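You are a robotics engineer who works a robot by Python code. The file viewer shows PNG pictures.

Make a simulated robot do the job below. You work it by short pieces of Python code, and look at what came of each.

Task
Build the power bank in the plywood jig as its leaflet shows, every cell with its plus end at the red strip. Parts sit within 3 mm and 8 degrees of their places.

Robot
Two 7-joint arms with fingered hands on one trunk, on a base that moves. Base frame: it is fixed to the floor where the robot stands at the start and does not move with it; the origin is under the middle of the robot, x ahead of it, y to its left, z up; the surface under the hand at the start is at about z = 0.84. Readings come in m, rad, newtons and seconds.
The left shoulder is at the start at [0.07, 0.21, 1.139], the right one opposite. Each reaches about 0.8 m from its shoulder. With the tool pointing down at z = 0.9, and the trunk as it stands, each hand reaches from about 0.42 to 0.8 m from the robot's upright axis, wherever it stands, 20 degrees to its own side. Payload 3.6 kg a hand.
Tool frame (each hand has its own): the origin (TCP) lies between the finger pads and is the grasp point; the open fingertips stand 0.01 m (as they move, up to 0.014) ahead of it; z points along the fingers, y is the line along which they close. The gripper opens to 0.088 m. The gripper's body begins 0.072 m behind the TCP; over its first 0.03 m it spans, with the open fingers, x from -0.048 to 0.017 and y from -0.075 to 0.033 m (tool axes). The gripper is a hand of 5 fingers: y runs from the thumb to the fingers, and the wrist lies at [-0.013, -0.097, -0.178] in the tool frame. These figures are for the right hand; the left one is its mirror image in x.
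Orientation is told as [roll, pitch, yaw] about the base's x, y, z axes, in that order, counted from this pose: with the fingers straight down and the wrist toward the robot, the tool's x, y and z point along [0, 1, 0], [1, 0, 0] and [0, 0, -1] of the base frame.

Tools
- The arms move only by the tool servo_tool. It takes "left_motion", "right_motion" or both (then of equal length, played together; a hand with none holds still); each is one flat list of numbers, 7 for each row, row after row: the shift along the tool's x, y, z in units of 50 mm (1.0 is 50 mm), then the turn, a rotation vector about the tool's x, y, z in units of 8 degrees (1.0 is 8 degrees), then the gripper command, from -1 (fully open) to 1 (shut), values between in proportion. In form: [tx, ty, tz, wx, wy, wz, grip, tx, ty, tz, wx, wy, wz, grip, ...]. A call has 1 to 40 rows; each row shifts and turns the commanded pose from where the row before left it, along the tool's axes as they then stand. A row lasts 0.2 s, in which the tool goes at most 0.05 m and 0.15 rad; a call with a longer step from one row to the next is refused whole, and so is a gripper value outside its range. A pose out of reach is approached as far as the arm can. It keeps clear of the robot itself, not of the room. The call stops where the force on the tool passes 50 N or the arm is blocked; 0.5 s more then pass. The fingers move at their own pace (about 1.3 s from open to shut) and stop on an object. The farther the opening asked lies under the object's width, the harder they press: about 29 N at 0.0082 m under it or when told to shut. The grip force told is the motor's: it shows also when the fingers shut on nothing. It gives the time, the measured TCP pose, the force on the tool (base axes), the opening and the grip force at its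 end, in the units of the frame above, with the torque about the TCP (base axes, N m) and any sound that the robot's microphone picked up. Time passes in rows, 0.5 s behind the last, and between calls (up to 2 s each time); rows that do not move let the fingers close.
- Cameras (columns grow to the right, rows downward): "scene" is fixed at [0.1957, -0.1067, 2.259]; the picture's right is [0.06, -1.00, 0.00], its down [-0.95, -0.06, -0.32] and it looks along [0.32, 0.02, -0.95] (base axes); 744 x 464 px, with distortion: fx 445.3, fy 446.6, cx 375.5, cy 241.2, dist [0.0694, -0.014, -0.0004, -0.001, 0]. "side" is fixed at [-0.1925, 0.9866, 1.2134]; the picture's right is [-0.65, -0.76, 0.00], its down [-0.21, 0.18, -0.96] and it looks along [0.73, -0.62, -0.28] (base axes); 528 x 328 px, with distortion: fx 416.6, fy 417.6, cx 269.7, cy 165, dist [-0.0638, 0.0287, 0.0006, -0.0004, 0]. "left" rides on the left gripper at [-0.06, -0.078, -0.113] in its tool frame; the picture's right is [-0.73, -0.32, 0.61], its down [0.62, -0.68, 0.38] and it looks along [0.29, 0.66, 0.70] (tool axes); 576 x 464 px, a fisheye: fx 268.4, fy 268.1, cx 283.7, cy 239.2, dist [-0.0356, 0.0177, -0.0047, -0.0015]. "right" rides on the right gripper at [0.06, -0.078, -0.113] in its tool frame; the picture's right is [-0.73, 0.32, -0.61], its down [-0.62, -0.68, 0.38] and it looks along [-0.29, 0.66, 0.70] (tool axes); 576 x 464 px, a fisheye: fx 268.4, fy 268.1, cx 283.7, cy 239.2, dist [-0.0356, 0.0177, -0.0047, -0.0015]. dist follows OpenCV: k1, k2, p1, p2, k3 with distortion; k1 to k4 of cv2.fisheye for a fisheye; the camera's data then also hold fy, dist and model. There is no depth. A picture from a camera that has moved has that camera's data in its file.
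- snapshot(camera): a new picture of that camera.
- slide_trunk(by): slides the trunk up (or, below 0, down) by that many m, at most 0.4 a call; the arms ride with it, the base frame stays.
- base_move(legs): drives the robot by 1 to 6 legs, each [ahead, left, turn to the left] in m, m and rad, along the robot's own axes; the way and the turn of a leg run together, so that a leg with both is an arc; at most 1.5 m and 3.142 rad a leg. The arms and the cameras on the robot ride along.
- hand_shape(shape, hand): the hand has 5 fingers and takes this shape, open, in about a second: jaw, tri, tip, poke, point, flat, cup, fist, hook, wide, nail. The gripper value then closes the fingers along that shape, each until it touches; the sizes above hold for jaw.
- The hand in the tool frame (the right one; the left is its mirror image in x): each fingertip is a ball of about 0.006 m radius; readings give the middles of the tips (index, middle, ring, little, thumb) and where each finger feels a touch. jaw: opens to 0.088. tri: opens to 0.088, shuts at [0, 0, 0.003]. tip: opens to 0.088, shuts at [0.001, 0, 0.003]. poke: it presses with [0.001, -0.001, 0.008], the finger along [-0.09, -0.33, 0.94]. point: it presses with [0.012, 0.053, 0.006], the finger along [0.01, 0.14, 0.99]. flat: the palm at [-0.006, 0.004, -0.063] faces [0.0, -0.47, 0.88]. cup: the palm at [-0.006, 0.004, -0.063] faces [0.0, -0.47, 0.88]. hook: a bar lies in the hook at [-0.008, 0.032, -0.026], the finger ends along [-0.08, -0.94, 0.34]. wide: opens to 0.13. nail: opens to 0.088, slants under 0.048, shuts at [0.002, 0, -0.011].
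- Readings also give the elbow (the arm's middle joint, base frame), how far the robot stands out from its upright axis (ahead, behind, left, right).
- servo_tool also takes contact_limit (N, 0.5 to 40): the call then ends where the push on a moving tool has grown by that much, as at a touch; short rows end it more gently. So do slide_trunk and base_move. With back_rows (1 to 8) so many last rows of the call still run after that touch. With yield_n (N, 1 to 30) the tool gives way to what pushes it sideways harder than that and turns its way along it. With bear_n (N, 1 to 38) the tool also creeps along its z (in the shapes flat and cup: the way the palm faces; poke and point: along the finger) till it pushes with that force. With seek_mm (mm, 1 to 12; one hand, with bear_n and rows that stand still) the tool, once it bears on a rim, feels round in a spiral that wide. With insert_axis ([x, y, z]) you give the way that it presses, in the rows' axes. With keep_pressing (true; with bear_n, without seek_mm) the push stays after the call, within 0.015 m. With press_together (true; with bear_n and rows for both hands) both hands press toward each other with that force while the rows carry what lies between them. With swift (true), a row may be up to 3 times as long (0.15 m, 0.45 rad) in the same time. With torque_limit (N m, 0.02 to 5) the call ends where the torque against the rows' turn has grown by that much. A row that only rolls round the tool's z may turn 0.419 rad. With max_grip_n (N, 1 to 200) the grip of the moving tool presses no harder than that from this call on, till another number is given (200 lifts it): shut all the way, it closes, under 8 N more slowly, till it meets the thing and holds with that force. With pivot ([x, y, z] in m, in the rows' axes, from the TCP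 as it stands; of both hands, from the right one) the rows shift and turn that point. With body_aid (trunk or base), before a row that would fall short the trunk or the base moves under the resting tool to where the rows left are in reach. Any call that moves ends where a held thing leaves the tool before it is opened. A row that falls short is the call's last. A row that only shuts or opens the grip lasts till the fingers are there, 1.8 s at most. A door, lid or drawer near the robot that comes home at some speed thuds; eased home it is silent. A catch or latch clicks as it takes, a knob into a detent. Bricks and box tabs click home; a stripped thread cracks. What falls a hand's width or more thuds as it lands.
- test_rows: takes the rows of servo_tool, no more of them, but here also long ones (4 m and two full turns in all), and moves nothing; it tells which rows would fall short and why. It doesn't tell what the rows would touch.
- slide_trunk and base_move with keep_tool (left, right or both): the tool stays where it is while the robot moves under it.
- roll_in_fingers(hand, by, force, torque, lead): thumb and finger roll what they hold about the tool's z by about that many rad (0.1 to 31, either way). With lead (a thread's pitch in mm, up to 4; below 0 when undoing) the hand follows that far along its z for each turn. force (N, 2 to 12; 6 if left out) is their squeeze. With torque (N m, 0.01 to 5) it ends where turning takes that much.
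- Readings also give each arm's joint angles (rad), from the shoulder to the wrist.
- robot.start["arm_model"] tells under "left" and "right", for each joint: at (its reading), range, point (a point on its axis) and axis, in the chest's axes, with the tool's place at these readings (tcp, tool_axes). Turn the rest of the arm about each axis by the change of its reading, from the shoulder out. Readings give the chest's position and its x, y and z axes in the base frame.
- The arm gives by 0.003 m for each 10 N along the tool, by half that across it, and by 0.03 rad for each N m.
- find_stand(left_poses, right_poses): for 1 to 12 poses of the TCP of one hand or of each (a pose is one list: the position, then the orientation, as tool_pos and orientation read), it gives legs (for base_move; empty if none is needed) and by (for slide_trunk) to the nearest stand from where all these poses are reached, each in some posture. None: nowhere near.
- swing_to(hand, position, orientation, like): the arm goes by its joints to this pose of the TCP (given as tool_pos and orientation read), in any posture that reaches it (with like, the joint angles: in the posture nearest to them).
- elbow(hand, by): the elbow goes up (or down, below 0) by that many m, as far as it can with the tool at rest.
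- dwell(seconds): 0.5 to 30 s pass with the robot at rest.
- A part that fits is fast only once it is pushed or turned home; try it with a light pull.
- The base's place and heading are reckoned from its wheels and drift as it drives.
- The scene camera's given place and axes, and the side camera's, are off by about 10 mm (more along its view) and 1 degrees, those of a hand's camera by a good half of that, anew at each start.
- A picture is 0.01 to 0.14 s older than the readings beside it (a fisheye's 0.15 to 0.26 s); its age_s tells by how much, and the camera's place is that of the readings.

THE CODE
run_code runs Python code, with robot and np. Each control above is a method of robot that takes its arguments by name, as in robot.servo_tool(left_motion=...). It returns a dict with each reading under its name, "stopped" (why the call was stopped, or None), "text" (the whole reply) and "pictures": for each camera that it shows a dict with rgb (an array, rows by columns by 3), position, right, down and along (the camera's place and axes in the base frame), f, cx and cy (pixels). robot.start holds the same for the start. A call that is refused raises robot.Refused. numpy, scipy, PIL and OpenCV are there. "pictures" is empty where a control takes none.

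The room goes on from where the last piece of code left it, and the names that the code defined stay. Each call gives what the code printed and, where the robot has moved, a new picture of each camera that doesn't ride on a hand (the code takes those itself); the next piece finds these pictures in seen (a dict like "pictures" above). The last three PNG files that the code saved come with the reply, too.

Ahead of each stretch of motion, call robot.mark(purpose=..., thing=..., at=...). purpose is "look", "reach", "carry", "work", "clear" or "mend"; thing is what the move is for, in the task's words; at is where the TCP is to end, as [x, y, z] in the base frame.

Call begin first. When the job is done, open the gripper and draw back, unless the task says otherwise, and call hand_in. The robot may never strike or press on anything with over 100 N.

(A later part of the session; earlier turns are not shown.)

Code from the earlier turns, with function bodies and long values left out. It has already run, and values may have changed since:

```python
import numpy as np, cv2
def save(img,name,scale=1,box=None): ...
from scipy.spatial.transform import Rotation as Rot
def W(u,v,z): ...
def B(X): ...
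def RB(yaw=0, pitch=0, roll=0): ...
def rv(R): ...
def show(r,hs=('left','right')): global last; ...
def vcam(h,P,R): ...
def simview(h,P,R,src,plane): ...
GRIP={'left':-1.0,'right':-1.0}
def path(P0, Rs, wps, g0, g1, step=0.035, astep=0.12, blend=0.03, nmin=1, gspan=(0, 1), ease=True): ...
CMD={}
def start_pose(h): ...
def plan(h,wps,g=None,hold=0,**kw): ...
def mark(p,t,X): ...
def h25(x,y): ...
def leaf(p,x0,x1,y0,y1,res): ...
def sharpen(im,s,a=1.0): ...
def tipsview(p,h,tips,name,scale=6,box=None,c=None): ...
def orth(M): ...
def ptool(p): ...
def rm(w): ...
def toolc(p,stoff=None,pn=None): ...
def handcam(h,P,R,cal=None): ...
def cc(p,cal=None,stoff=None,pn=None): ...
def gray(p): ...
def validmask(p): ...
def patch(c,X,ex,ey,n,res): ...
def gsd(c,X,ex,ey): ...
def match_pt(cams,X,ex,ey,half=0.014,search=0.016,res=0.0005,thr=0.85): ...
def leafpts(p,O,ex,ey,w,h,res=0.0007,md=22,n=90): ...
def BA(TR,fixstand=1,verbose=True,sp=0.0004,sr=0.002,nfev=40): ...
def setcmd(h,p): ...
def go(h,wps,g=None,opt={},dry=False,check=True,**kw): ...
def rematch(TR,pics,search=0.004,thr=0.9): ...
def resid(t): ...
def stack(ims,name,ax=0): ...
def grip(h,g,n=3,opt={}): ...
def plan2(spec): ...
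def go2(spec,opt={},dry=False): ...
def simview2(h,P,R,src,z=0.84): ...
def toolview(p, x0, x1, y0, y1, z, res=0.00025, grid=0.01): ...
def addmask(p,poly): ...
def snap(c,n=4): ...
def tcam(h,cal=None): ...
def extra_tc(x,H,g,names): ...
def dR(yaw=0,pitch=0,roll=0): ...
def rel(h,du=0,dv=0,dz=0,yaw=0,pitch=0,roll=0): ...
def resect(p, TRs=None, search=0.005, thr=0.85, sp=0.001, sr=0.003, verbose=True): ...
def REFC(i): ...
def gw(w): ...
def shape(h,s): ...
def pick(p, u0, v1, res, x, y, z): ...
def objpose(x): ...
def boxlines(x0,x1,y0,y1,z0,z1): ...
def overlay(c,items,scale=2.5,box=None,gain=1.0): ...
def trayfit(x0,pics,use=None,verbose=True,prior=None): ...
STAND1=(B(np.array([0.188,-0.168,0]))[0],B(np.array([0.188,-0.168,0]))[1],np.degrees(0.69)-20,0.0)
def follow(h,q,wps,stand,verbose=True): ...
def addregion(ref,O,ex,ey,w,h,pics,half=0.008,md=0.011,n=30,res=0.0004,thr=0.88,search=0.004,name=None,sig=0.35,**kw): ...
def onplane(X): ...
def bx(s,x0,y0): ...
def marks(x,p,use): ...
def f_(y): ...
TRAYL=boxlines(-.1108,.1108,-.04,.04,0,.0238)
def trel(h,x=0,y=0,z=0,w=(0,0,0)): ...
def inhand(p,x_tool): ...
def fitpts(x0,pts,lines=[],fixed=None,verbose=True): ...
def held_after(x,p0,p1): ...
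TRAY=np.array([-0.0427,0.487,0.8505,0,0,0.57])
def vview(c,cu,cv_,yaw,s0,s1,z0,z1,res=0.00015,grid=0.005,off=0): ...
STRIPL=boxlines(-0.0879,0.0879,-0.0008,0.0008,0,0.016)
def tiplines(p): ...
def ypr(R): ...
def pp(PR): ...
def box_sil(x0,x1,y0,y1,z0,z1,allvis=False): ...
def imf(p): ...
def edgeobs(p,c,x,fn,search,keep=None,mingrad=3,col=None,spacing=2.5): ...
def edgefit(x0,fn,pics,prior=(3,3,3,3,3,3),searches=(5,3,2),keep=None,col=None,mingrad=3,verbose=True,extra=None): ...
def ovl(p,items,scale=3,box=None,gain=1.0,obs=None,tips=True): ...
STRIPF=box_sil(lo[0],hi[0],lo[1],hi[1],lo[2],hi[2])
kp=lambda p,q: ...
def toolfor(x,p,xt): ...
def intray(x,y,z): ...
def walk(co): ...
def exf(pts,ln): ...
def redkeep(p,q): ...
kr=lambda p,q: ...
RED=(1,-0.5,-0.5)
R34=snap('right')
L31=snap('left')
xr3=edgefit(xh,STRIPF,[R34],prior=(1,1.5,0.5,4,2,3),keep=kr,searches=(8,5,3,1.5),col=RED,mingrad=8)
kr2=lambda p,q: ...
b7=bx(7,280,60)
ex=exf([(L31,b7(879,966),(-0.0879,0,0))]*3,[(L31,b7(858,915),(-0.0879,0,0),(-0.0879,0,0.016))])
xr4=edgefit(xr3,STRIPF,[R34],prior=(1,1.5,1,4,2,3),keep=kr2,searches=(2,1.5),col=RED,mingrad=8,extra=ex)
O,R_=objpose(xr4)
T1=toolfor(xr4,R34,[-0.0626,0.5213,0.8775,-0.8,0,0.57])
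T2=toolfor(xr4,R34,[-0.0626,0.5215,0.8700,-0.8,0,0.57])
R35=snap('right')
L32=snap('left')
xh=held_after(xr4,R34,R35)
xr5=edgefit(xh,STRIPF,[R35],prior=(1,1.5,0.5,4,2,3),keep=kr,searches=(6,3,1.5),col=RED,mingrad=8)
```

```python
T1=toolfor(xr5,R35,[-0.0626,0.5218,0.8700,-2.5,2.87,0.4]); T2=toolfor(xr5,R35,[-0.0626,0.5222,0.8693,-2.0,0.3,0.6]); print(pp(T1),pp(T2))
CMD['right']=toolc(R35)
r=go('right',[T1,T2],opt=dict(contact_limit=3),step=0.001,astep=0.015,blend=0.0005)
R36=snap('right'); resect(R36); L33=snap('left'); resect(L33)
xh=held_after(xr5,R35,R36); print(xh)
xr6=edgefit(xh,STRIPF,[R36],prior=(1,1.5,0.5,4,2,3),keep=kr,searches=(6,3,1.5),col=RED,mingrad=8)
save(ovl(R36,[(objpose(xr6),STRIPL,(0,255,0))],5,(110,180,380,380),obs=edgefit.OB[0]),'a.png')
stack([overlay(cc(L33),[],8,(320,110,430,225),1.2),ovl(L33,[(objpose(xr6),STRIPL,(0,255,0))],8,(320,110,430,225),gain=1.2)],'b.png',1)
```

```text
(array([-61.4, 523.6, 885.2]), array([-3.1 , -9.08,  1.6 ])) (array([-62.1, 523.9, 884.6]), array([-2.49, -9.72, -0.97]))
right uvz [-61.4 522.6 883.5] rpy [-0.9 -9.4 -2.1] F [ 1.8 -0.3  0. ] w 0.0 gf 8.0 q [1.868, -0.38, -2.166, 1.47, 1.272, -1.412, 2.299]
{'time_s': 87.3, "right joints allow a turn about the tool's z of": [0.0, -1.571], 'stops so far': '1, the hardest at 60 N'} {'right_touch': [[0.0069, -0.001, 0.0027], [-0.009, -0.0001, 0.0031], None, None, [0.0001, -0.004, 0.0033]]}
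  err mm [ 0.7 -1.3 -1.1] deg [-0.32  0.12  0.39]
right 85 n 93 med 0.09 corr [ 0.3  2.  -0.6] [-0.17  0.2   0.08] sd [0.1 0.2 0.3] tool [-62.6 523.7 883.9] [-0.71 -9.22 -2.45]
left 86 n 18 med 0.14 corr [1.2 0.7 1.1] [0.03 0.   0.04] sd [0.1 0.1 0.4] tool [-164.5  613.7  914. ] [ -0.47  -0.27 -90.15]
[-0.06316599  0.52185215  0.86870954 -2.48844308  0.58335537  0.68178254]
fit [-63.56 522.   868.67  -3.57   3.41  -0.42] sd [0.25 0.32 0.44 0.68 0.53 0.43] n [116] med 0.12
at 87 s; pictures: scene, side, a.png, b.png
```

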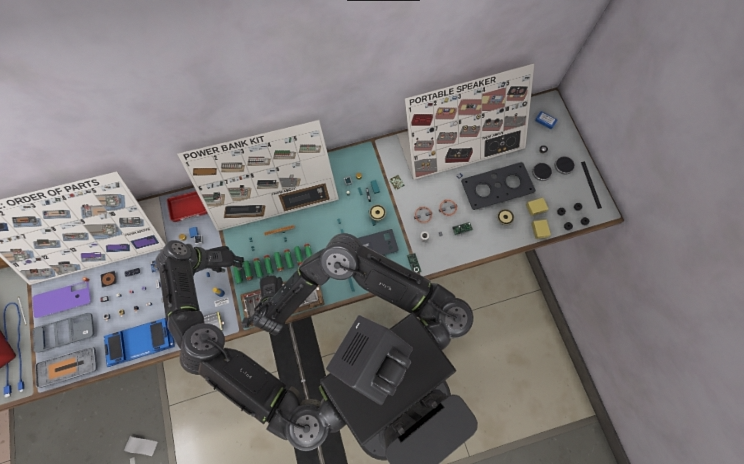

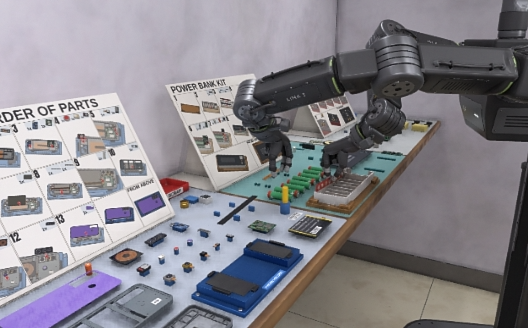

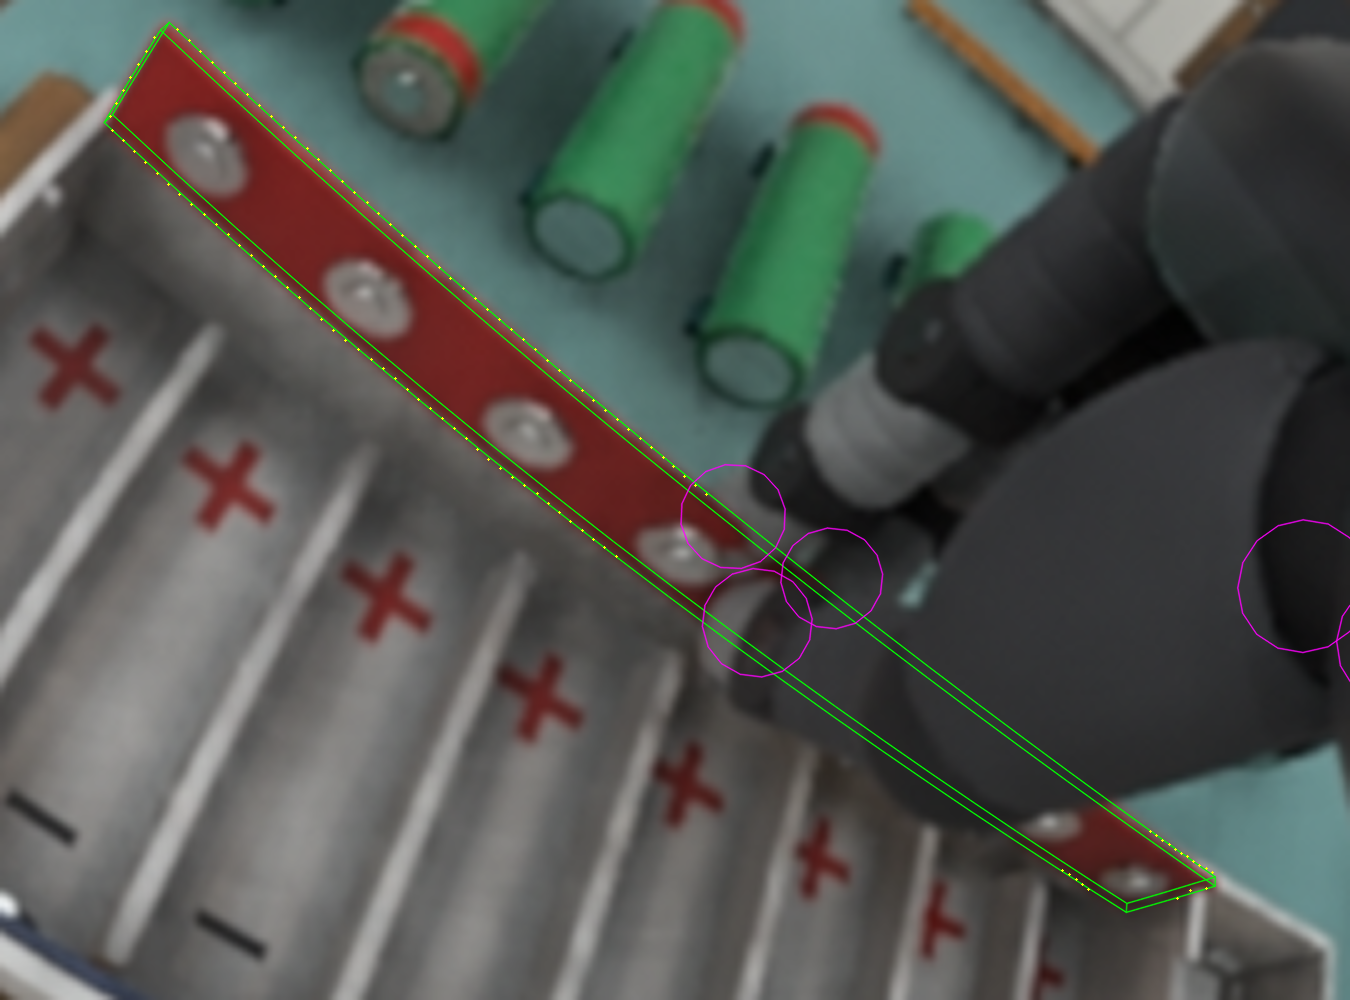

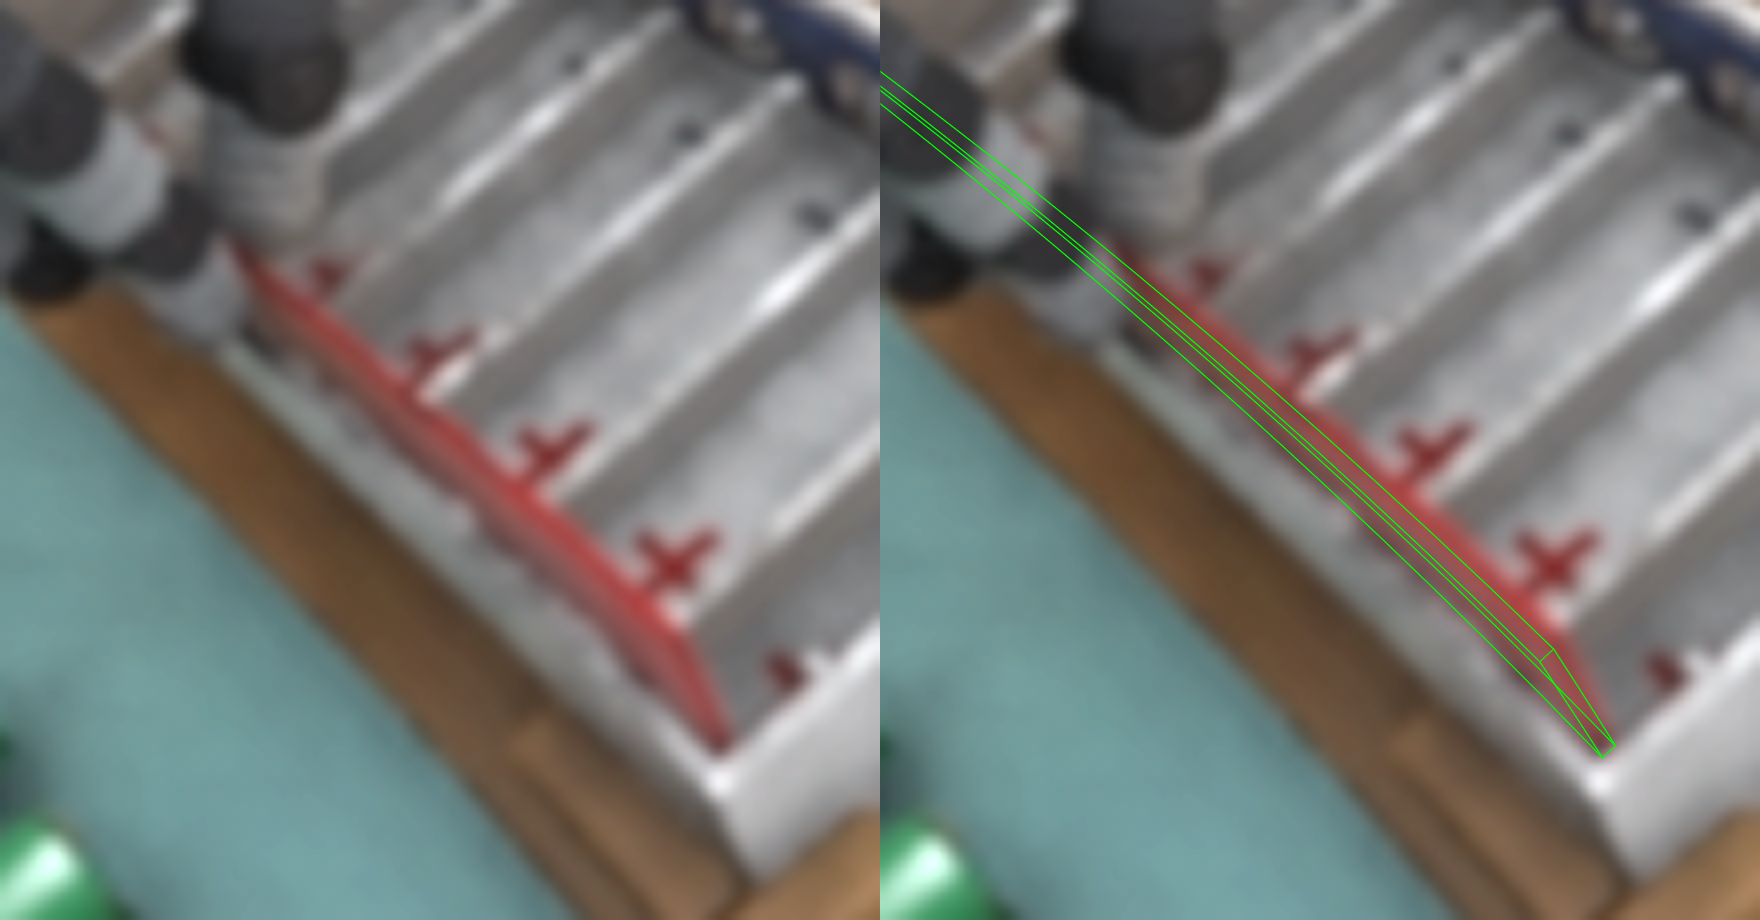

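```python
T1=toolfor(xr6,R36,[-0.0621,0.5220,0.8690,-3.0,3.0,0.7]); T2=toolfor(xr6,R36,[-0.0617,0.5220,0.8688,-3.0,1.0,0.9]); print(pp(T1),pp(T2))
CMD['right']=toolc(R36)
r=go('right',[T1,T2],opt=dict(contact_limit=3),step=0.001,astep=0.015,blend=0.0005)
R37=snap('right'); resect(R37); L34=snap('left'); resect(L34)
xh=held_after(xr6,R36,R37); print(xh)
xr7=edgefit(xh,STRIPF,[R37],prior=(1,1.5,0.5,4,2,3),keep=kr,searches=(6,3,1.5),col=RED,mingrad=8)
save(ovl(R37,[(objpose(xr7),STRIPL,(0,255,0))],5,(110,170,380,380),obs=edgefit.OB[0]),'a.png')
stack([overlay(cc(L34),[],8,(320,110,430,225),1.2),ovl(L34,[(objpose(xr7),STRIPL,(0,255,0))],8,(320,110,430,225),gain=1.2)],'b.png',1)
```

```text
(array([-61.2, 523.5, 884.3]), array([-1.29, -9.81, -1.11])) (array([-61.4, 523.5, 884.1]), array([-0.74, -9.87, -3.14]))
right uvz [-58.9 523.6 883.8] rpy [ -3.2 -10.3  -0.7] F [ 0.3 -0.2 -0.5] w 0.0 gf 7.6 q [1.868, -0.394, -2.173, 1.454, 1.279, -1.424, 2.255]
{'time_s': 88.6, "right joints allow a turn about the tool's z of": [0.0, -1.571], 'stops so far': '1, the hardest at 60 N'} {'right_touch': [[0.0071, -0.001, 0.0031], [-0.0067, -0.0002, 0.0038], None, None, [0.0011, -0.0046, 0.0038]]}
  err mm [ 2.5  0.1 -0.3] deg [ 0.39 -0.02 -0.01]
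right 87 n 90 med 0.09 corr [ 0.1  2.2 -0.9] [-0.06  0.56  0.15] sd [0.1 0.2 0.3] tool [-62.3 523.2 883.8] [ -2.62 -10.04  -0.91]
left 88 n 18 med 0.13 corr [1.1 0.5 1.2] [ 0.04 -0.01  0.05] sd [0.1 0.1 0.4] tool [-164.9  613.6  914.1] [ -0.46  -0.29 -90.13]
[-0.06272236  0.52173793  0.86843644 -2.81804305  1.50432386  0.82655123]
fit [-62.1  521.59 868.55  -2.81  -1.74   0.04] sd [0.29 0.31 0.44 0.62 0.5  0.41] n [120] med 0.07
at 89 s; pictures: scene, side, a.png, b.png
```

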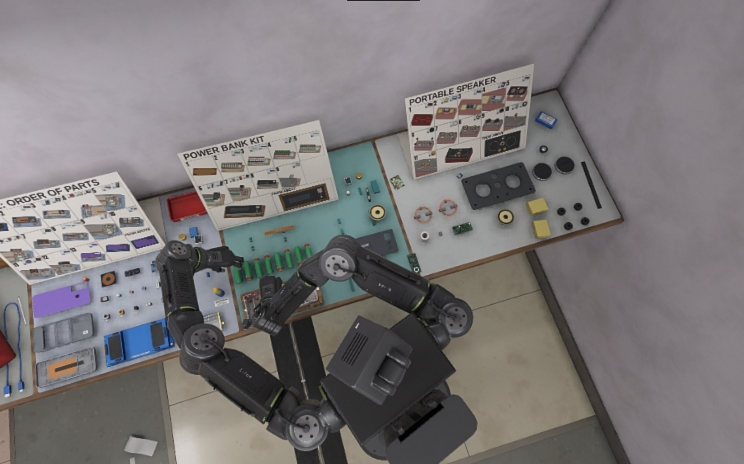

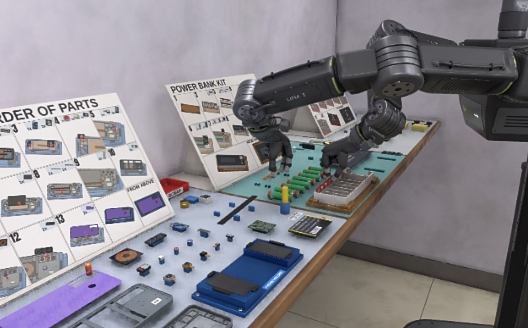

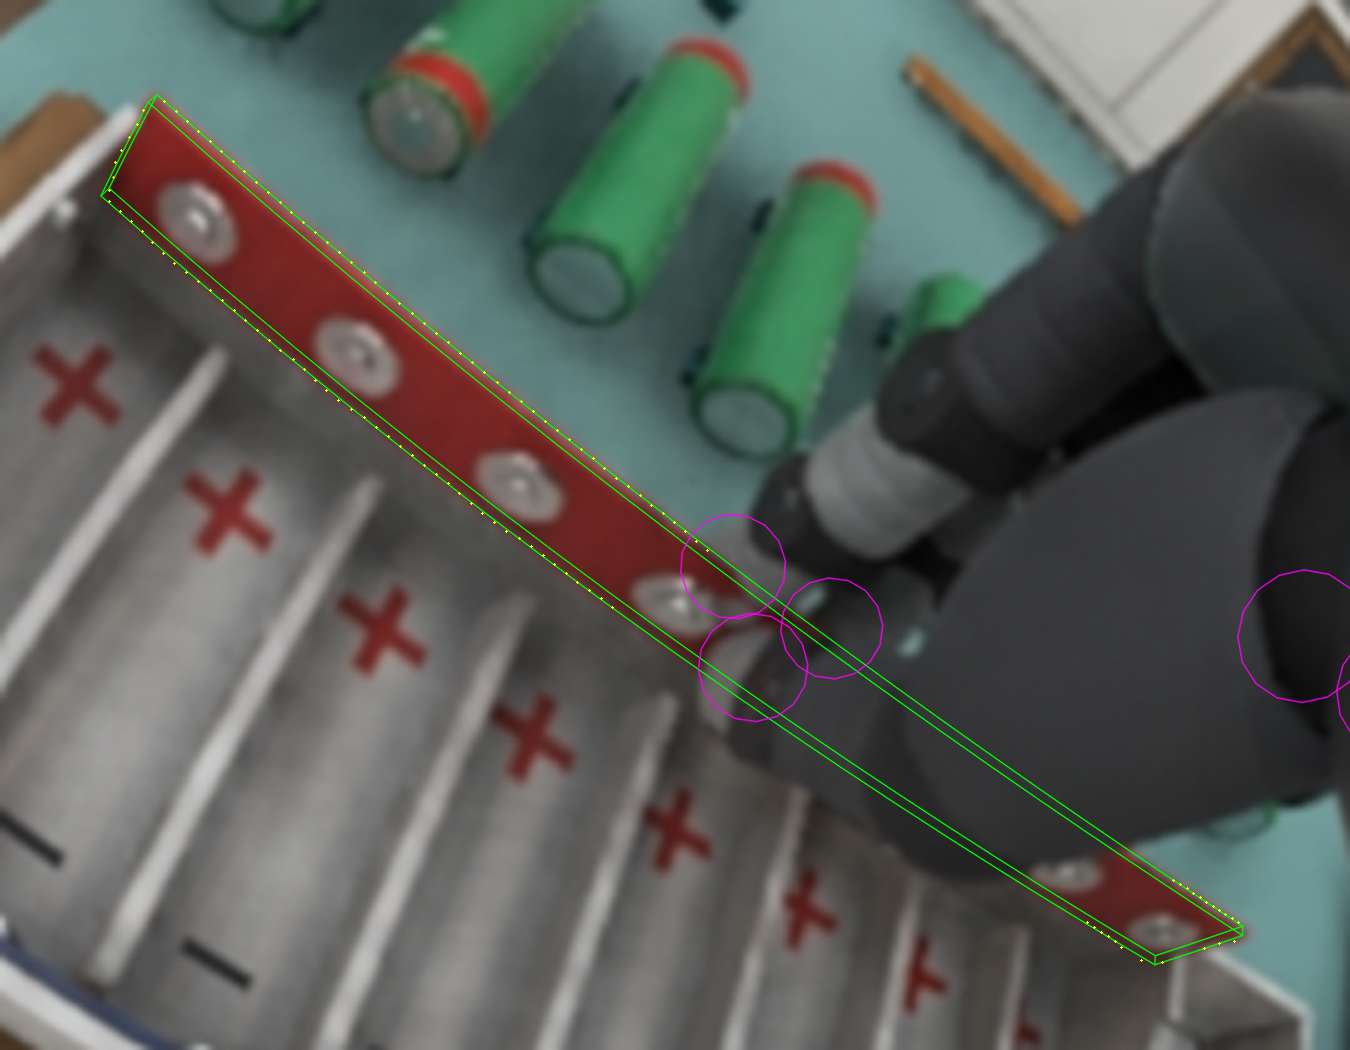

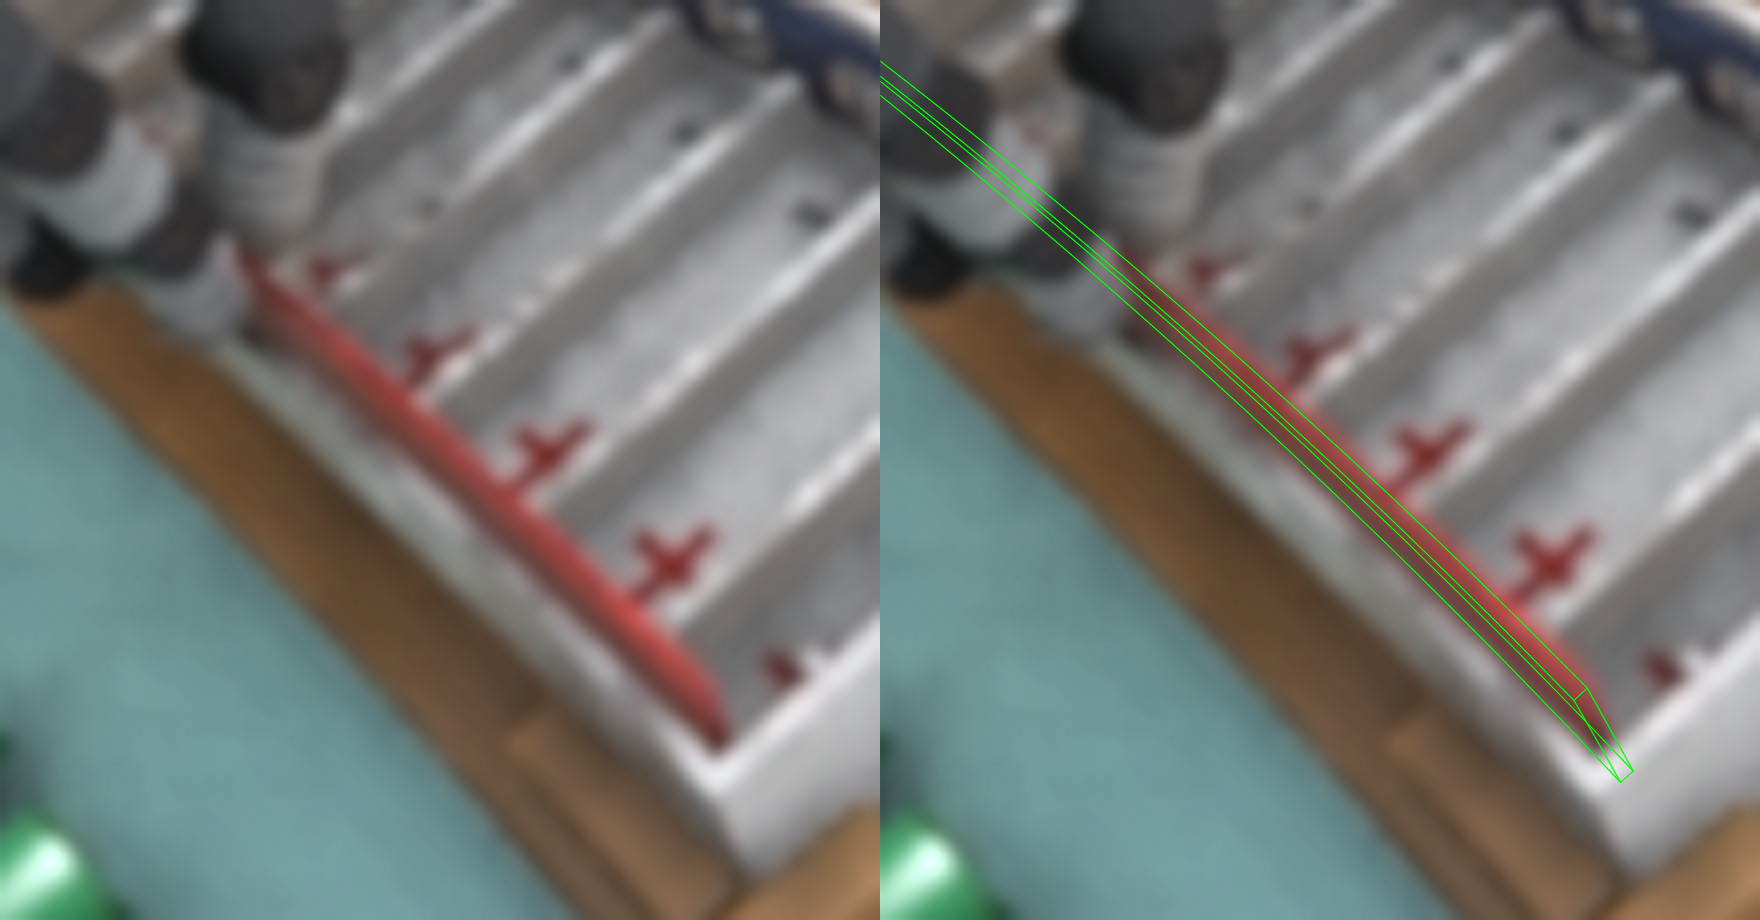

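```python
T1=toolfor(xr7,R37,[-0.0622,0.5231,0.8686,-1.5,-0.8,0.6]); print(pp(T1))
CMD['right']=toolc(R37)
r=go('right',[T1],opt=dict(contact_limit=3),nmin=2)
R38=snap('right'); resect(R38)
xr8=edgefit(held_after(xr7,R37,R38),STRIPF,[R38],prior=(1,1.5,0.5,4,2,3),keep=kr,searches=(6,3,1.5),col=RED,mingrad=8)
if abs(xr8[1]-0.5230)<0.0012 and abs(xr8[5]-0.57)<0.9 and abs(xr8[4])<2.5:
    r=grip('right',gw(0.007),1)
    R38b=snap('right'); resect(R38b)
    xs2=np.array([-0.0627,0.5233,0.853,0,0,0.57])
    xr9=edgefit(xs2,STRIPF,[R38b],prior=(0.5,1,0.5,4,0.5,0.5),keep=kr,searches=(4,3,1.5),col=RED,mingrad=8)
    save(ovl(R38b,[(objpose(xs2),STRIPL,(0,255,0))],5,(110,170,380,380)),'a.png')
    L35=snap('left'); resect(L35)
    stack([overlay(cc(L35),[],8,(320,110,430,225),1.2),ovl(L35,[(objpose(xs2),STRIPL,(0,255,0))],8,(320,110,430,225),gain=1.2)],'b.png',1)
```

```text
(array([-62.1, 524.4, 883.8]), array([ -0.51, -11.33,  -1.64]))
right uvz [-59.4 525.3 882.2] rpy [ -2.6 -11.5  -0.1] F [-1.8 -1.7  0.3] w 0.0 gf 8.1 q [1.873, -0.394, -2.182, 1.473, 1.257, -1.422, 2.279]
{'time_s': 89.4, "right joints allow a turn about the tool's z of": [0.0, -1.571], 'stops so far': '1, the hardest at 60 N'} {'right_touch': [[0.0076, 0.0, 0.0021], [-0.0074, -0.0004, 0.0033], None, None, [0.0012, -0.0039, 0.0025]]}
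  err mm [ 2.7  0.9 -1.6] deg [ 0.12 -0.98  0.19]
right 89 n 86 med 0.09 corr [-0.4  1.2 -0.6] [-0.63 -0.15  0.1 ] sd [0.1 0.2 0.3] tool [-61.9 523.6 884. ] [ -2.86 -10.75  -0.36]
fit [-61.93 522.17 868.79  -2.08  -2.    -0.21] sd [0.31 0.32 0.43 0.64 0.55 0.47] n [117] med 0.09
right uvz [-61.6 524.3 883.3] rpy [ -2.6 -11.5  -0.1] F [-0.2  0.2  0.1] w 0.0066 gf 0.0 q [1.873, -0.394, -2.182, 1.473, 1.255, -1.424, 2.281]
{'time_s': 91.1, "right joints allow a turn about the tool's z of": [0.0, -1.571], 'stops so far': '1, the hardest at 60 N'} {'left_mean force': [0.13, -0.02, 0.11], 'right_mean force': [-0.36, 0.23, -0.08]}
  tips [[0.0071, 0.0103, 0.0024], [-0.0078, 0.0092, 0.0028], [-0.021, -0.0064, -0.0469], [-0.0304, -0.0065, -0.0544], [0.0002, -0.0095, 0.003]]
right 90 n 88 med 0.09 corr [-0.1  1.8 -0.4] [-0.06  0.14  0.26] sd [0.1 0.2 0.3] tool [-61.3 524.7 884.3] [ -2.53 -11.38  -0.3 ]
fit [-62.58 524.01 853.13  -4.97  -0.06   0.6 ] sd [0.37 0.36 0.47 0.72 0.39 0.32] n [85] med 0.21
left 91 n 18 med 0.14 corr [1.2 0.5 1.2] [ 0.04 -0.01  0.04] sd [0.1 0.1 0.4] tool [-164.8  613.7  914.1] [ -0.45  -0.29 -90.13]
at 91 s; pictures: scene, side, a.png, b.png
```

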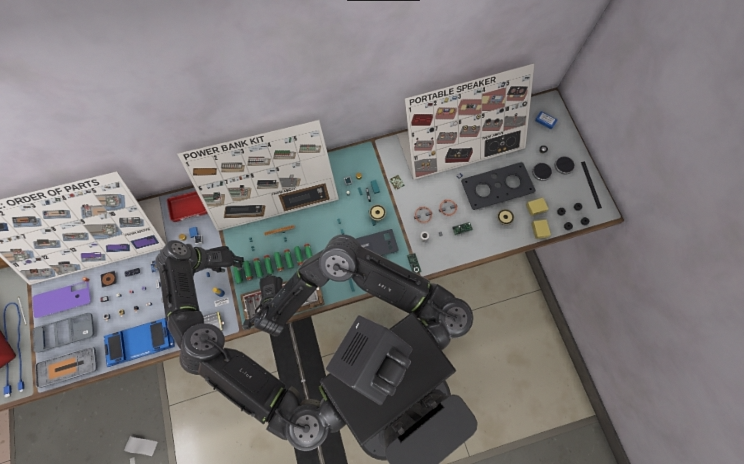

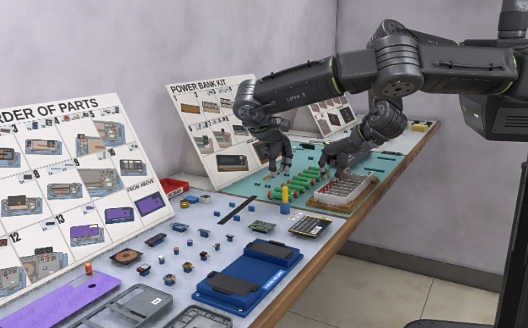

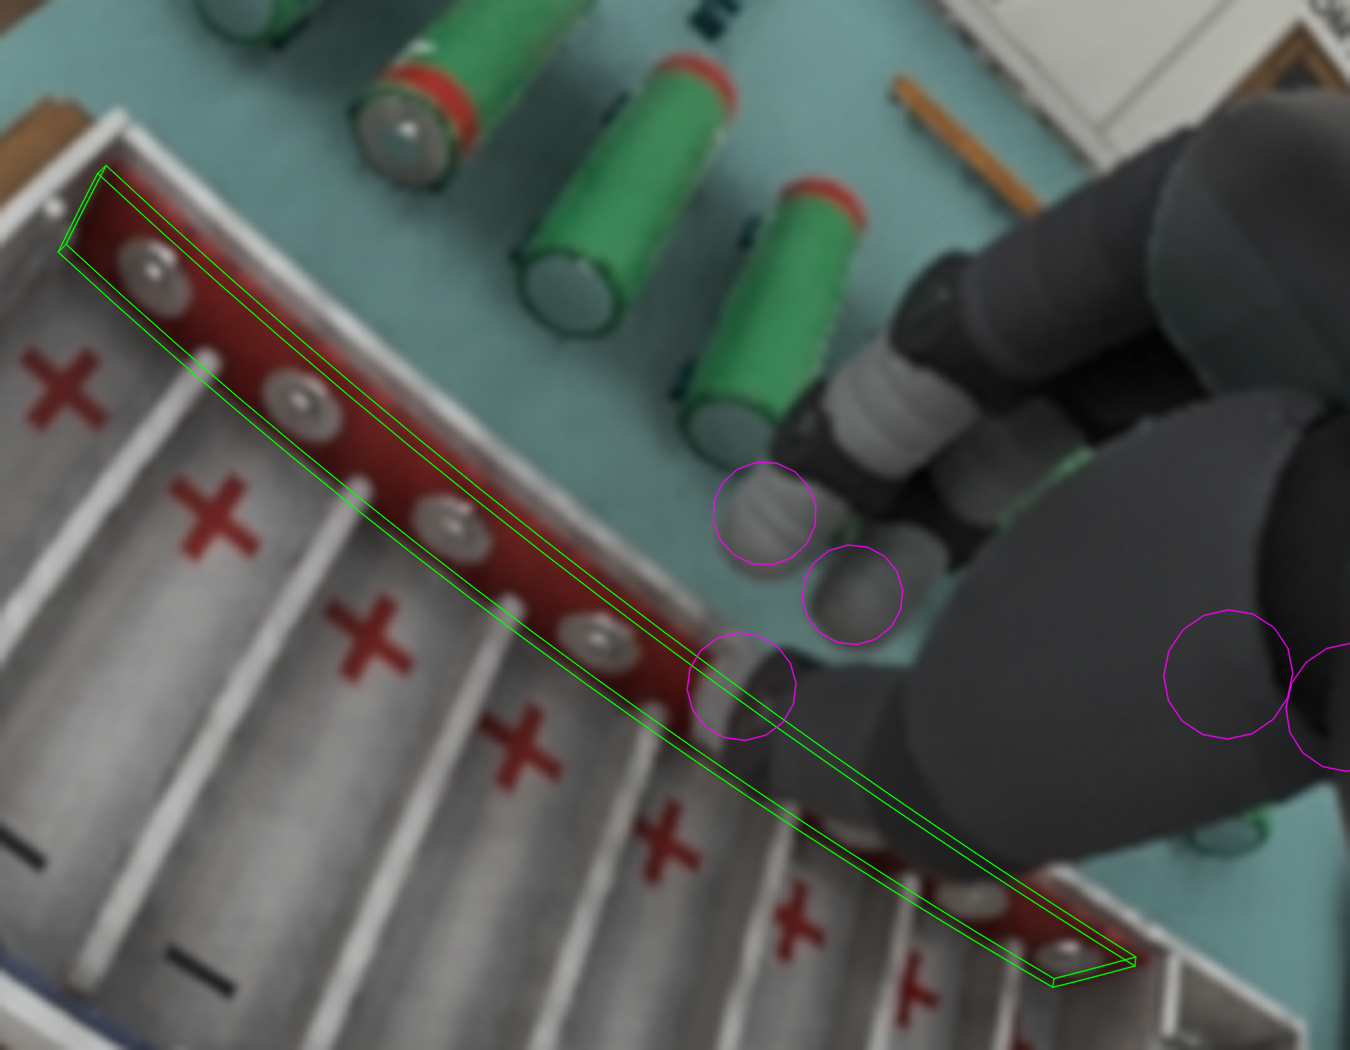

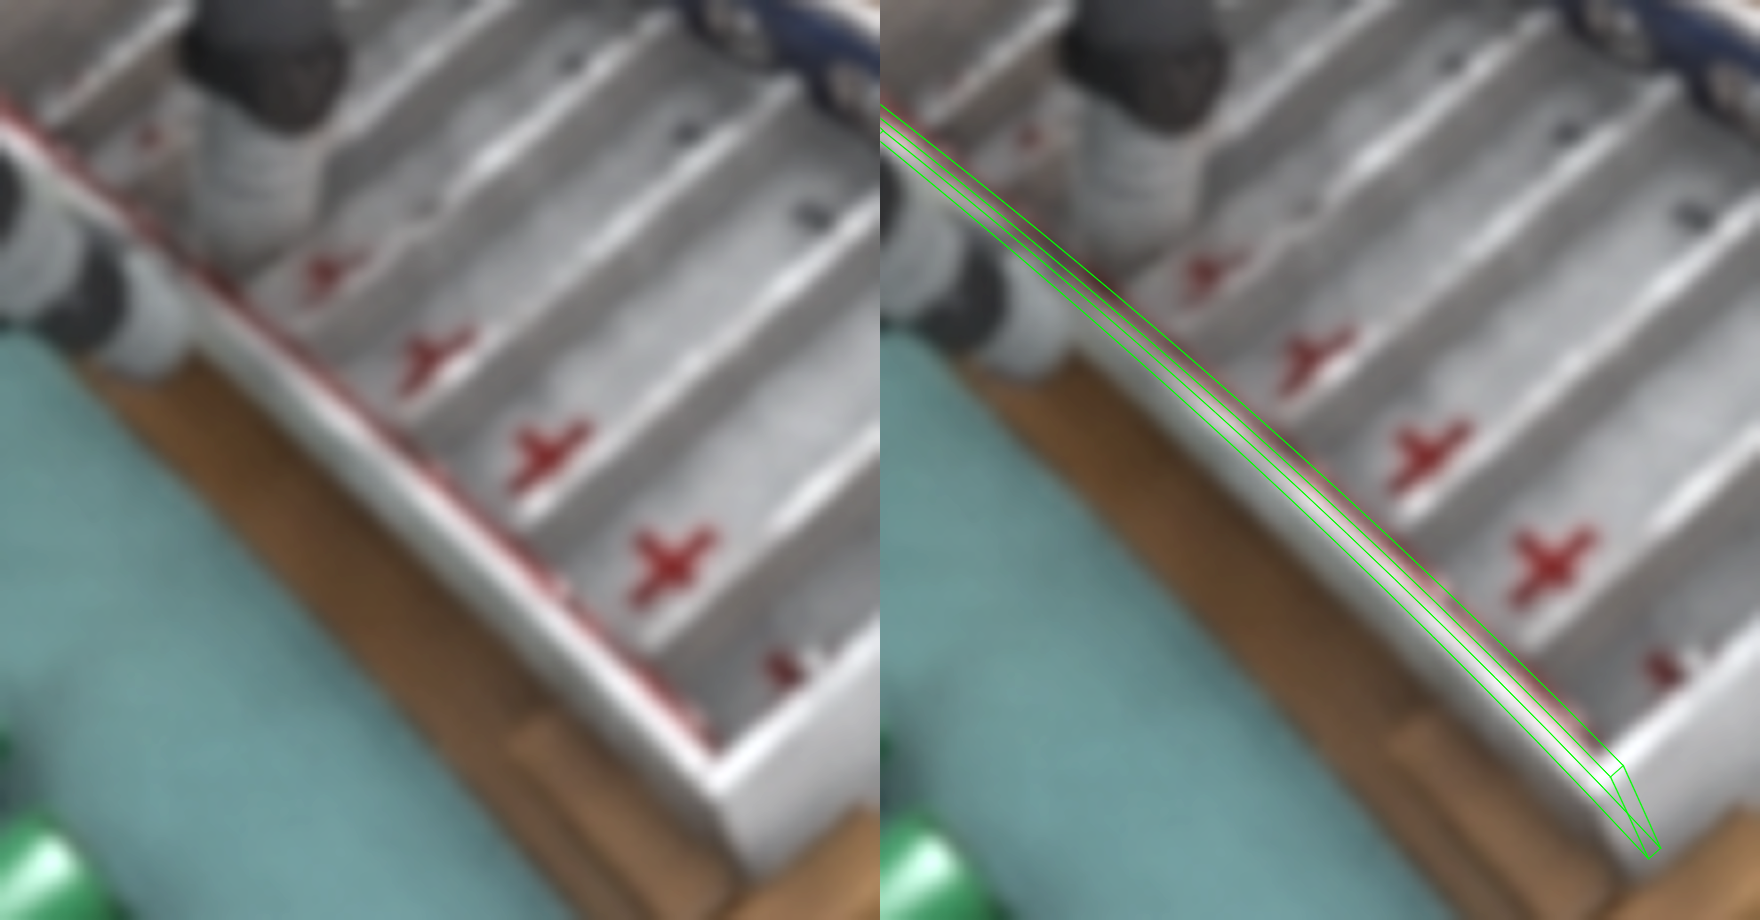

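```python
CMD['right']=toolc(R38b)
mark('work','red strip',W(-0.062,0.5265,0.879))
Rr=CMD['right'][1]
r=go('right',[(W(-0.0618,0.5262,0.8835),Rr),(W(-0.0622,0.5268,0.8745),Rr)],opt=dict(contact_limit=7),step=0.002,blend=0.001)
R39=snap('right'); resect(R39)
save(ovl(R39,[(objpose(xs2),STRIPL,(0,255,0))],5,(110,170,380,380)),'a.png')
```

```text
right uvz [-60.9 525.3 873.2] rpy [ -2.6 -11.5  -0.3] F [ 0.1 -1.6  1.1] w 0.0077 gf 0.0 q [1.848, -0.401, -2.197, 1.457, 1.243, -1.415, 2.285]
{'time_s': 92.9, "right joints allow a turn about the tool's z of": [0.0, -1.571], 'heard': 'snap', 'stops so far': '1, the hardest at 60 N'} {'right_touch': [None, None, None, None, [0.0008, -0.0115, 0.0086]]}
  err mm [ 1.3 -1.5 -1.3] deg [ 0.08 -0.11 -0.07]
right 92 n 85 med 0.09 corr [-0.7  0.5  1. ] [0.06 0.02 0.21] sd [0.1 0.2 0.3] tool [-62.3 526.1 876.3] [ -2.52 -11.35  -0.33]
at 93 s; pictures: scene, side, a.png
```

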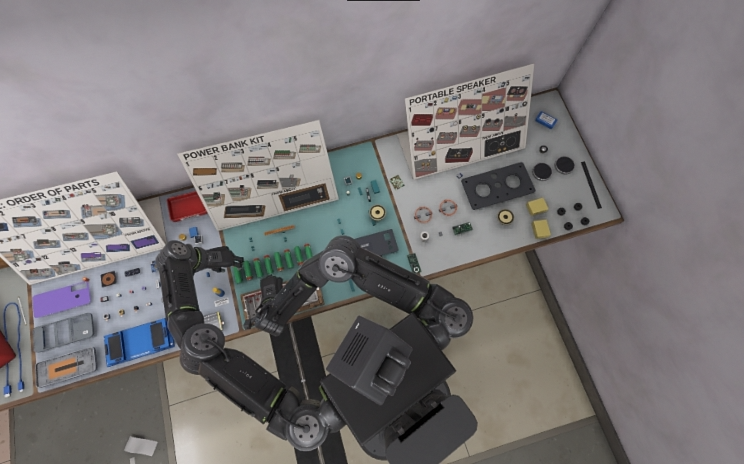

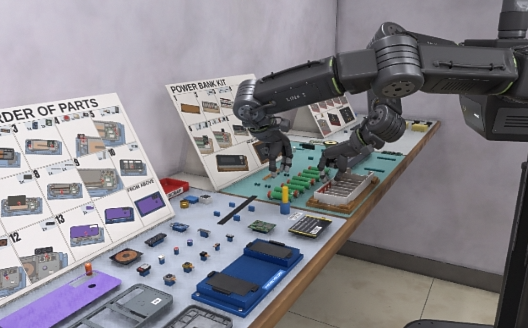

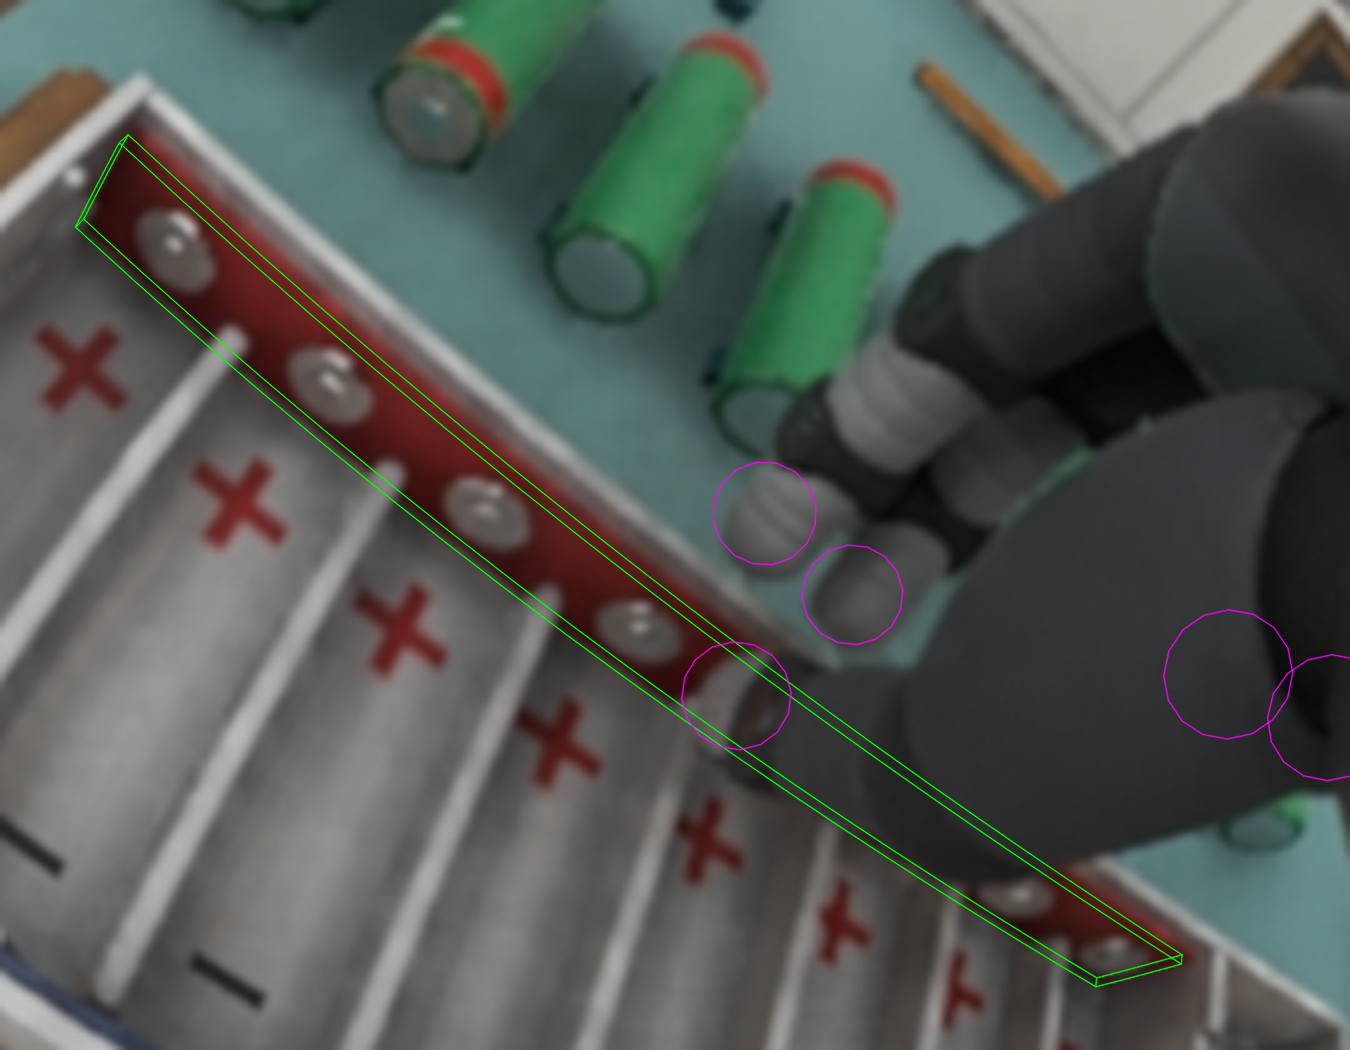

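```python
CU=[-0.1645,-0.130,-0.0957,-0.0616,-0.0272,0.0071,0.0415,0.0755]
SU=[-0.0619+(i-3.5)*0.02225 for i in range(8)]
def rows_for(h,wps,start=None,g=0):
    P,R=start or CMD[h]; out=[]
    for Pn,Rn in wps:
        out+=list(R.T@(Pn-P)/0.05)+list(Rot.from_matrix(R.T@Rn).as_rotvec()/np.radians(8))+[g]
        P,R=Pn,Rn
    return [float(x) for x in out]
def test(h,wps):
    r=robot.test_rows(**{h+'_motion':rows_for(h,wps,g=GRIP[h])}); t=r['text']
    return t.split('\n')[0][:400] if 'every row' in t else t[:600]
CMD['left']=toolc(L35); CMD['right']=toolc(R39)
print(STAND1 if 'STAND1' in globals() else None)
for i in range(8):
    print('R',i,test('right',[(W(-0.06,0.526,0.92),RB(0)),(W(CU[i],0.612,0.92),RB(90)),(W(CU[i],0.612,0.853),RB(90)),(W(CU[i],0.612,0.91),RB(90)),(W(SU[i],0.487,0.91),RB(90)),(W(SU[i],0.487,0.875),RB(90))]))
print([ (j['range']) for j in robot.start['arm_model']['left']['joints']] if 'joints' in robot.start['arm_model']['left'] else robot.start['arm_model']['left'])
```

```text
(np.float64(0.22216814723725833), np.float64(0.11920282862903844), np.float64(19.5340878640268), 0.0)
R 0 every row is in reach
R 1 every row is in reach
R 2 every row is in reach
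R 3 every row is in reach
R 4 every row is in reach
R 5 every row is in reach
R 6 every row is in reach
R 7 every row is in reach
{'at': [0.71, 2.08392, -0.59167, 2.13262, 1.8216, -0.87266, 0.31311], 'range': [[-1.15192, 2.96706], [-0.40143, 2.56563], [-2.56563, 2.56563], [0.03491, 2.51327], [-2.86234, 2.86234], [-1.41372, 1.41372], [-3.00197, 3.00197]], 'point': [[0.0603, 0.1675, -0.006], [0.0603, 0.2354, -0.0075], [0.0306, 0.3163, 0.0248], [-0.0113, 0.5132, 0.105], [0.0859, 0.5174, 0.1127], [0.2783, 0.4712, 0.1051], [0.3126, 0.4694, 0.062]], 'axis': [[-0.0002, -0.9998, 0.0221], [0.7528, 0.0144, 0.6581], [0.323, -0.8792, -0.3502], [0.0562, 0.3872, -0.9203], [-0.9716, 0.2335, 0.0388], [-0.2367, -0.9601, -0.1487], [-0.6225, 0.0324, 0.7819]], 'slides': [False, False, False, False, False, False, False], 'tcp': [0.3799, 0.4511, -0.0695], 'tool_axes': [[-0.0046, 0.999, -0.045], [0.9996, 0.0057, 0.0259], [0.0262, -0.0449, -0.9987]]}
at 93 s; pictures: scene, side
```

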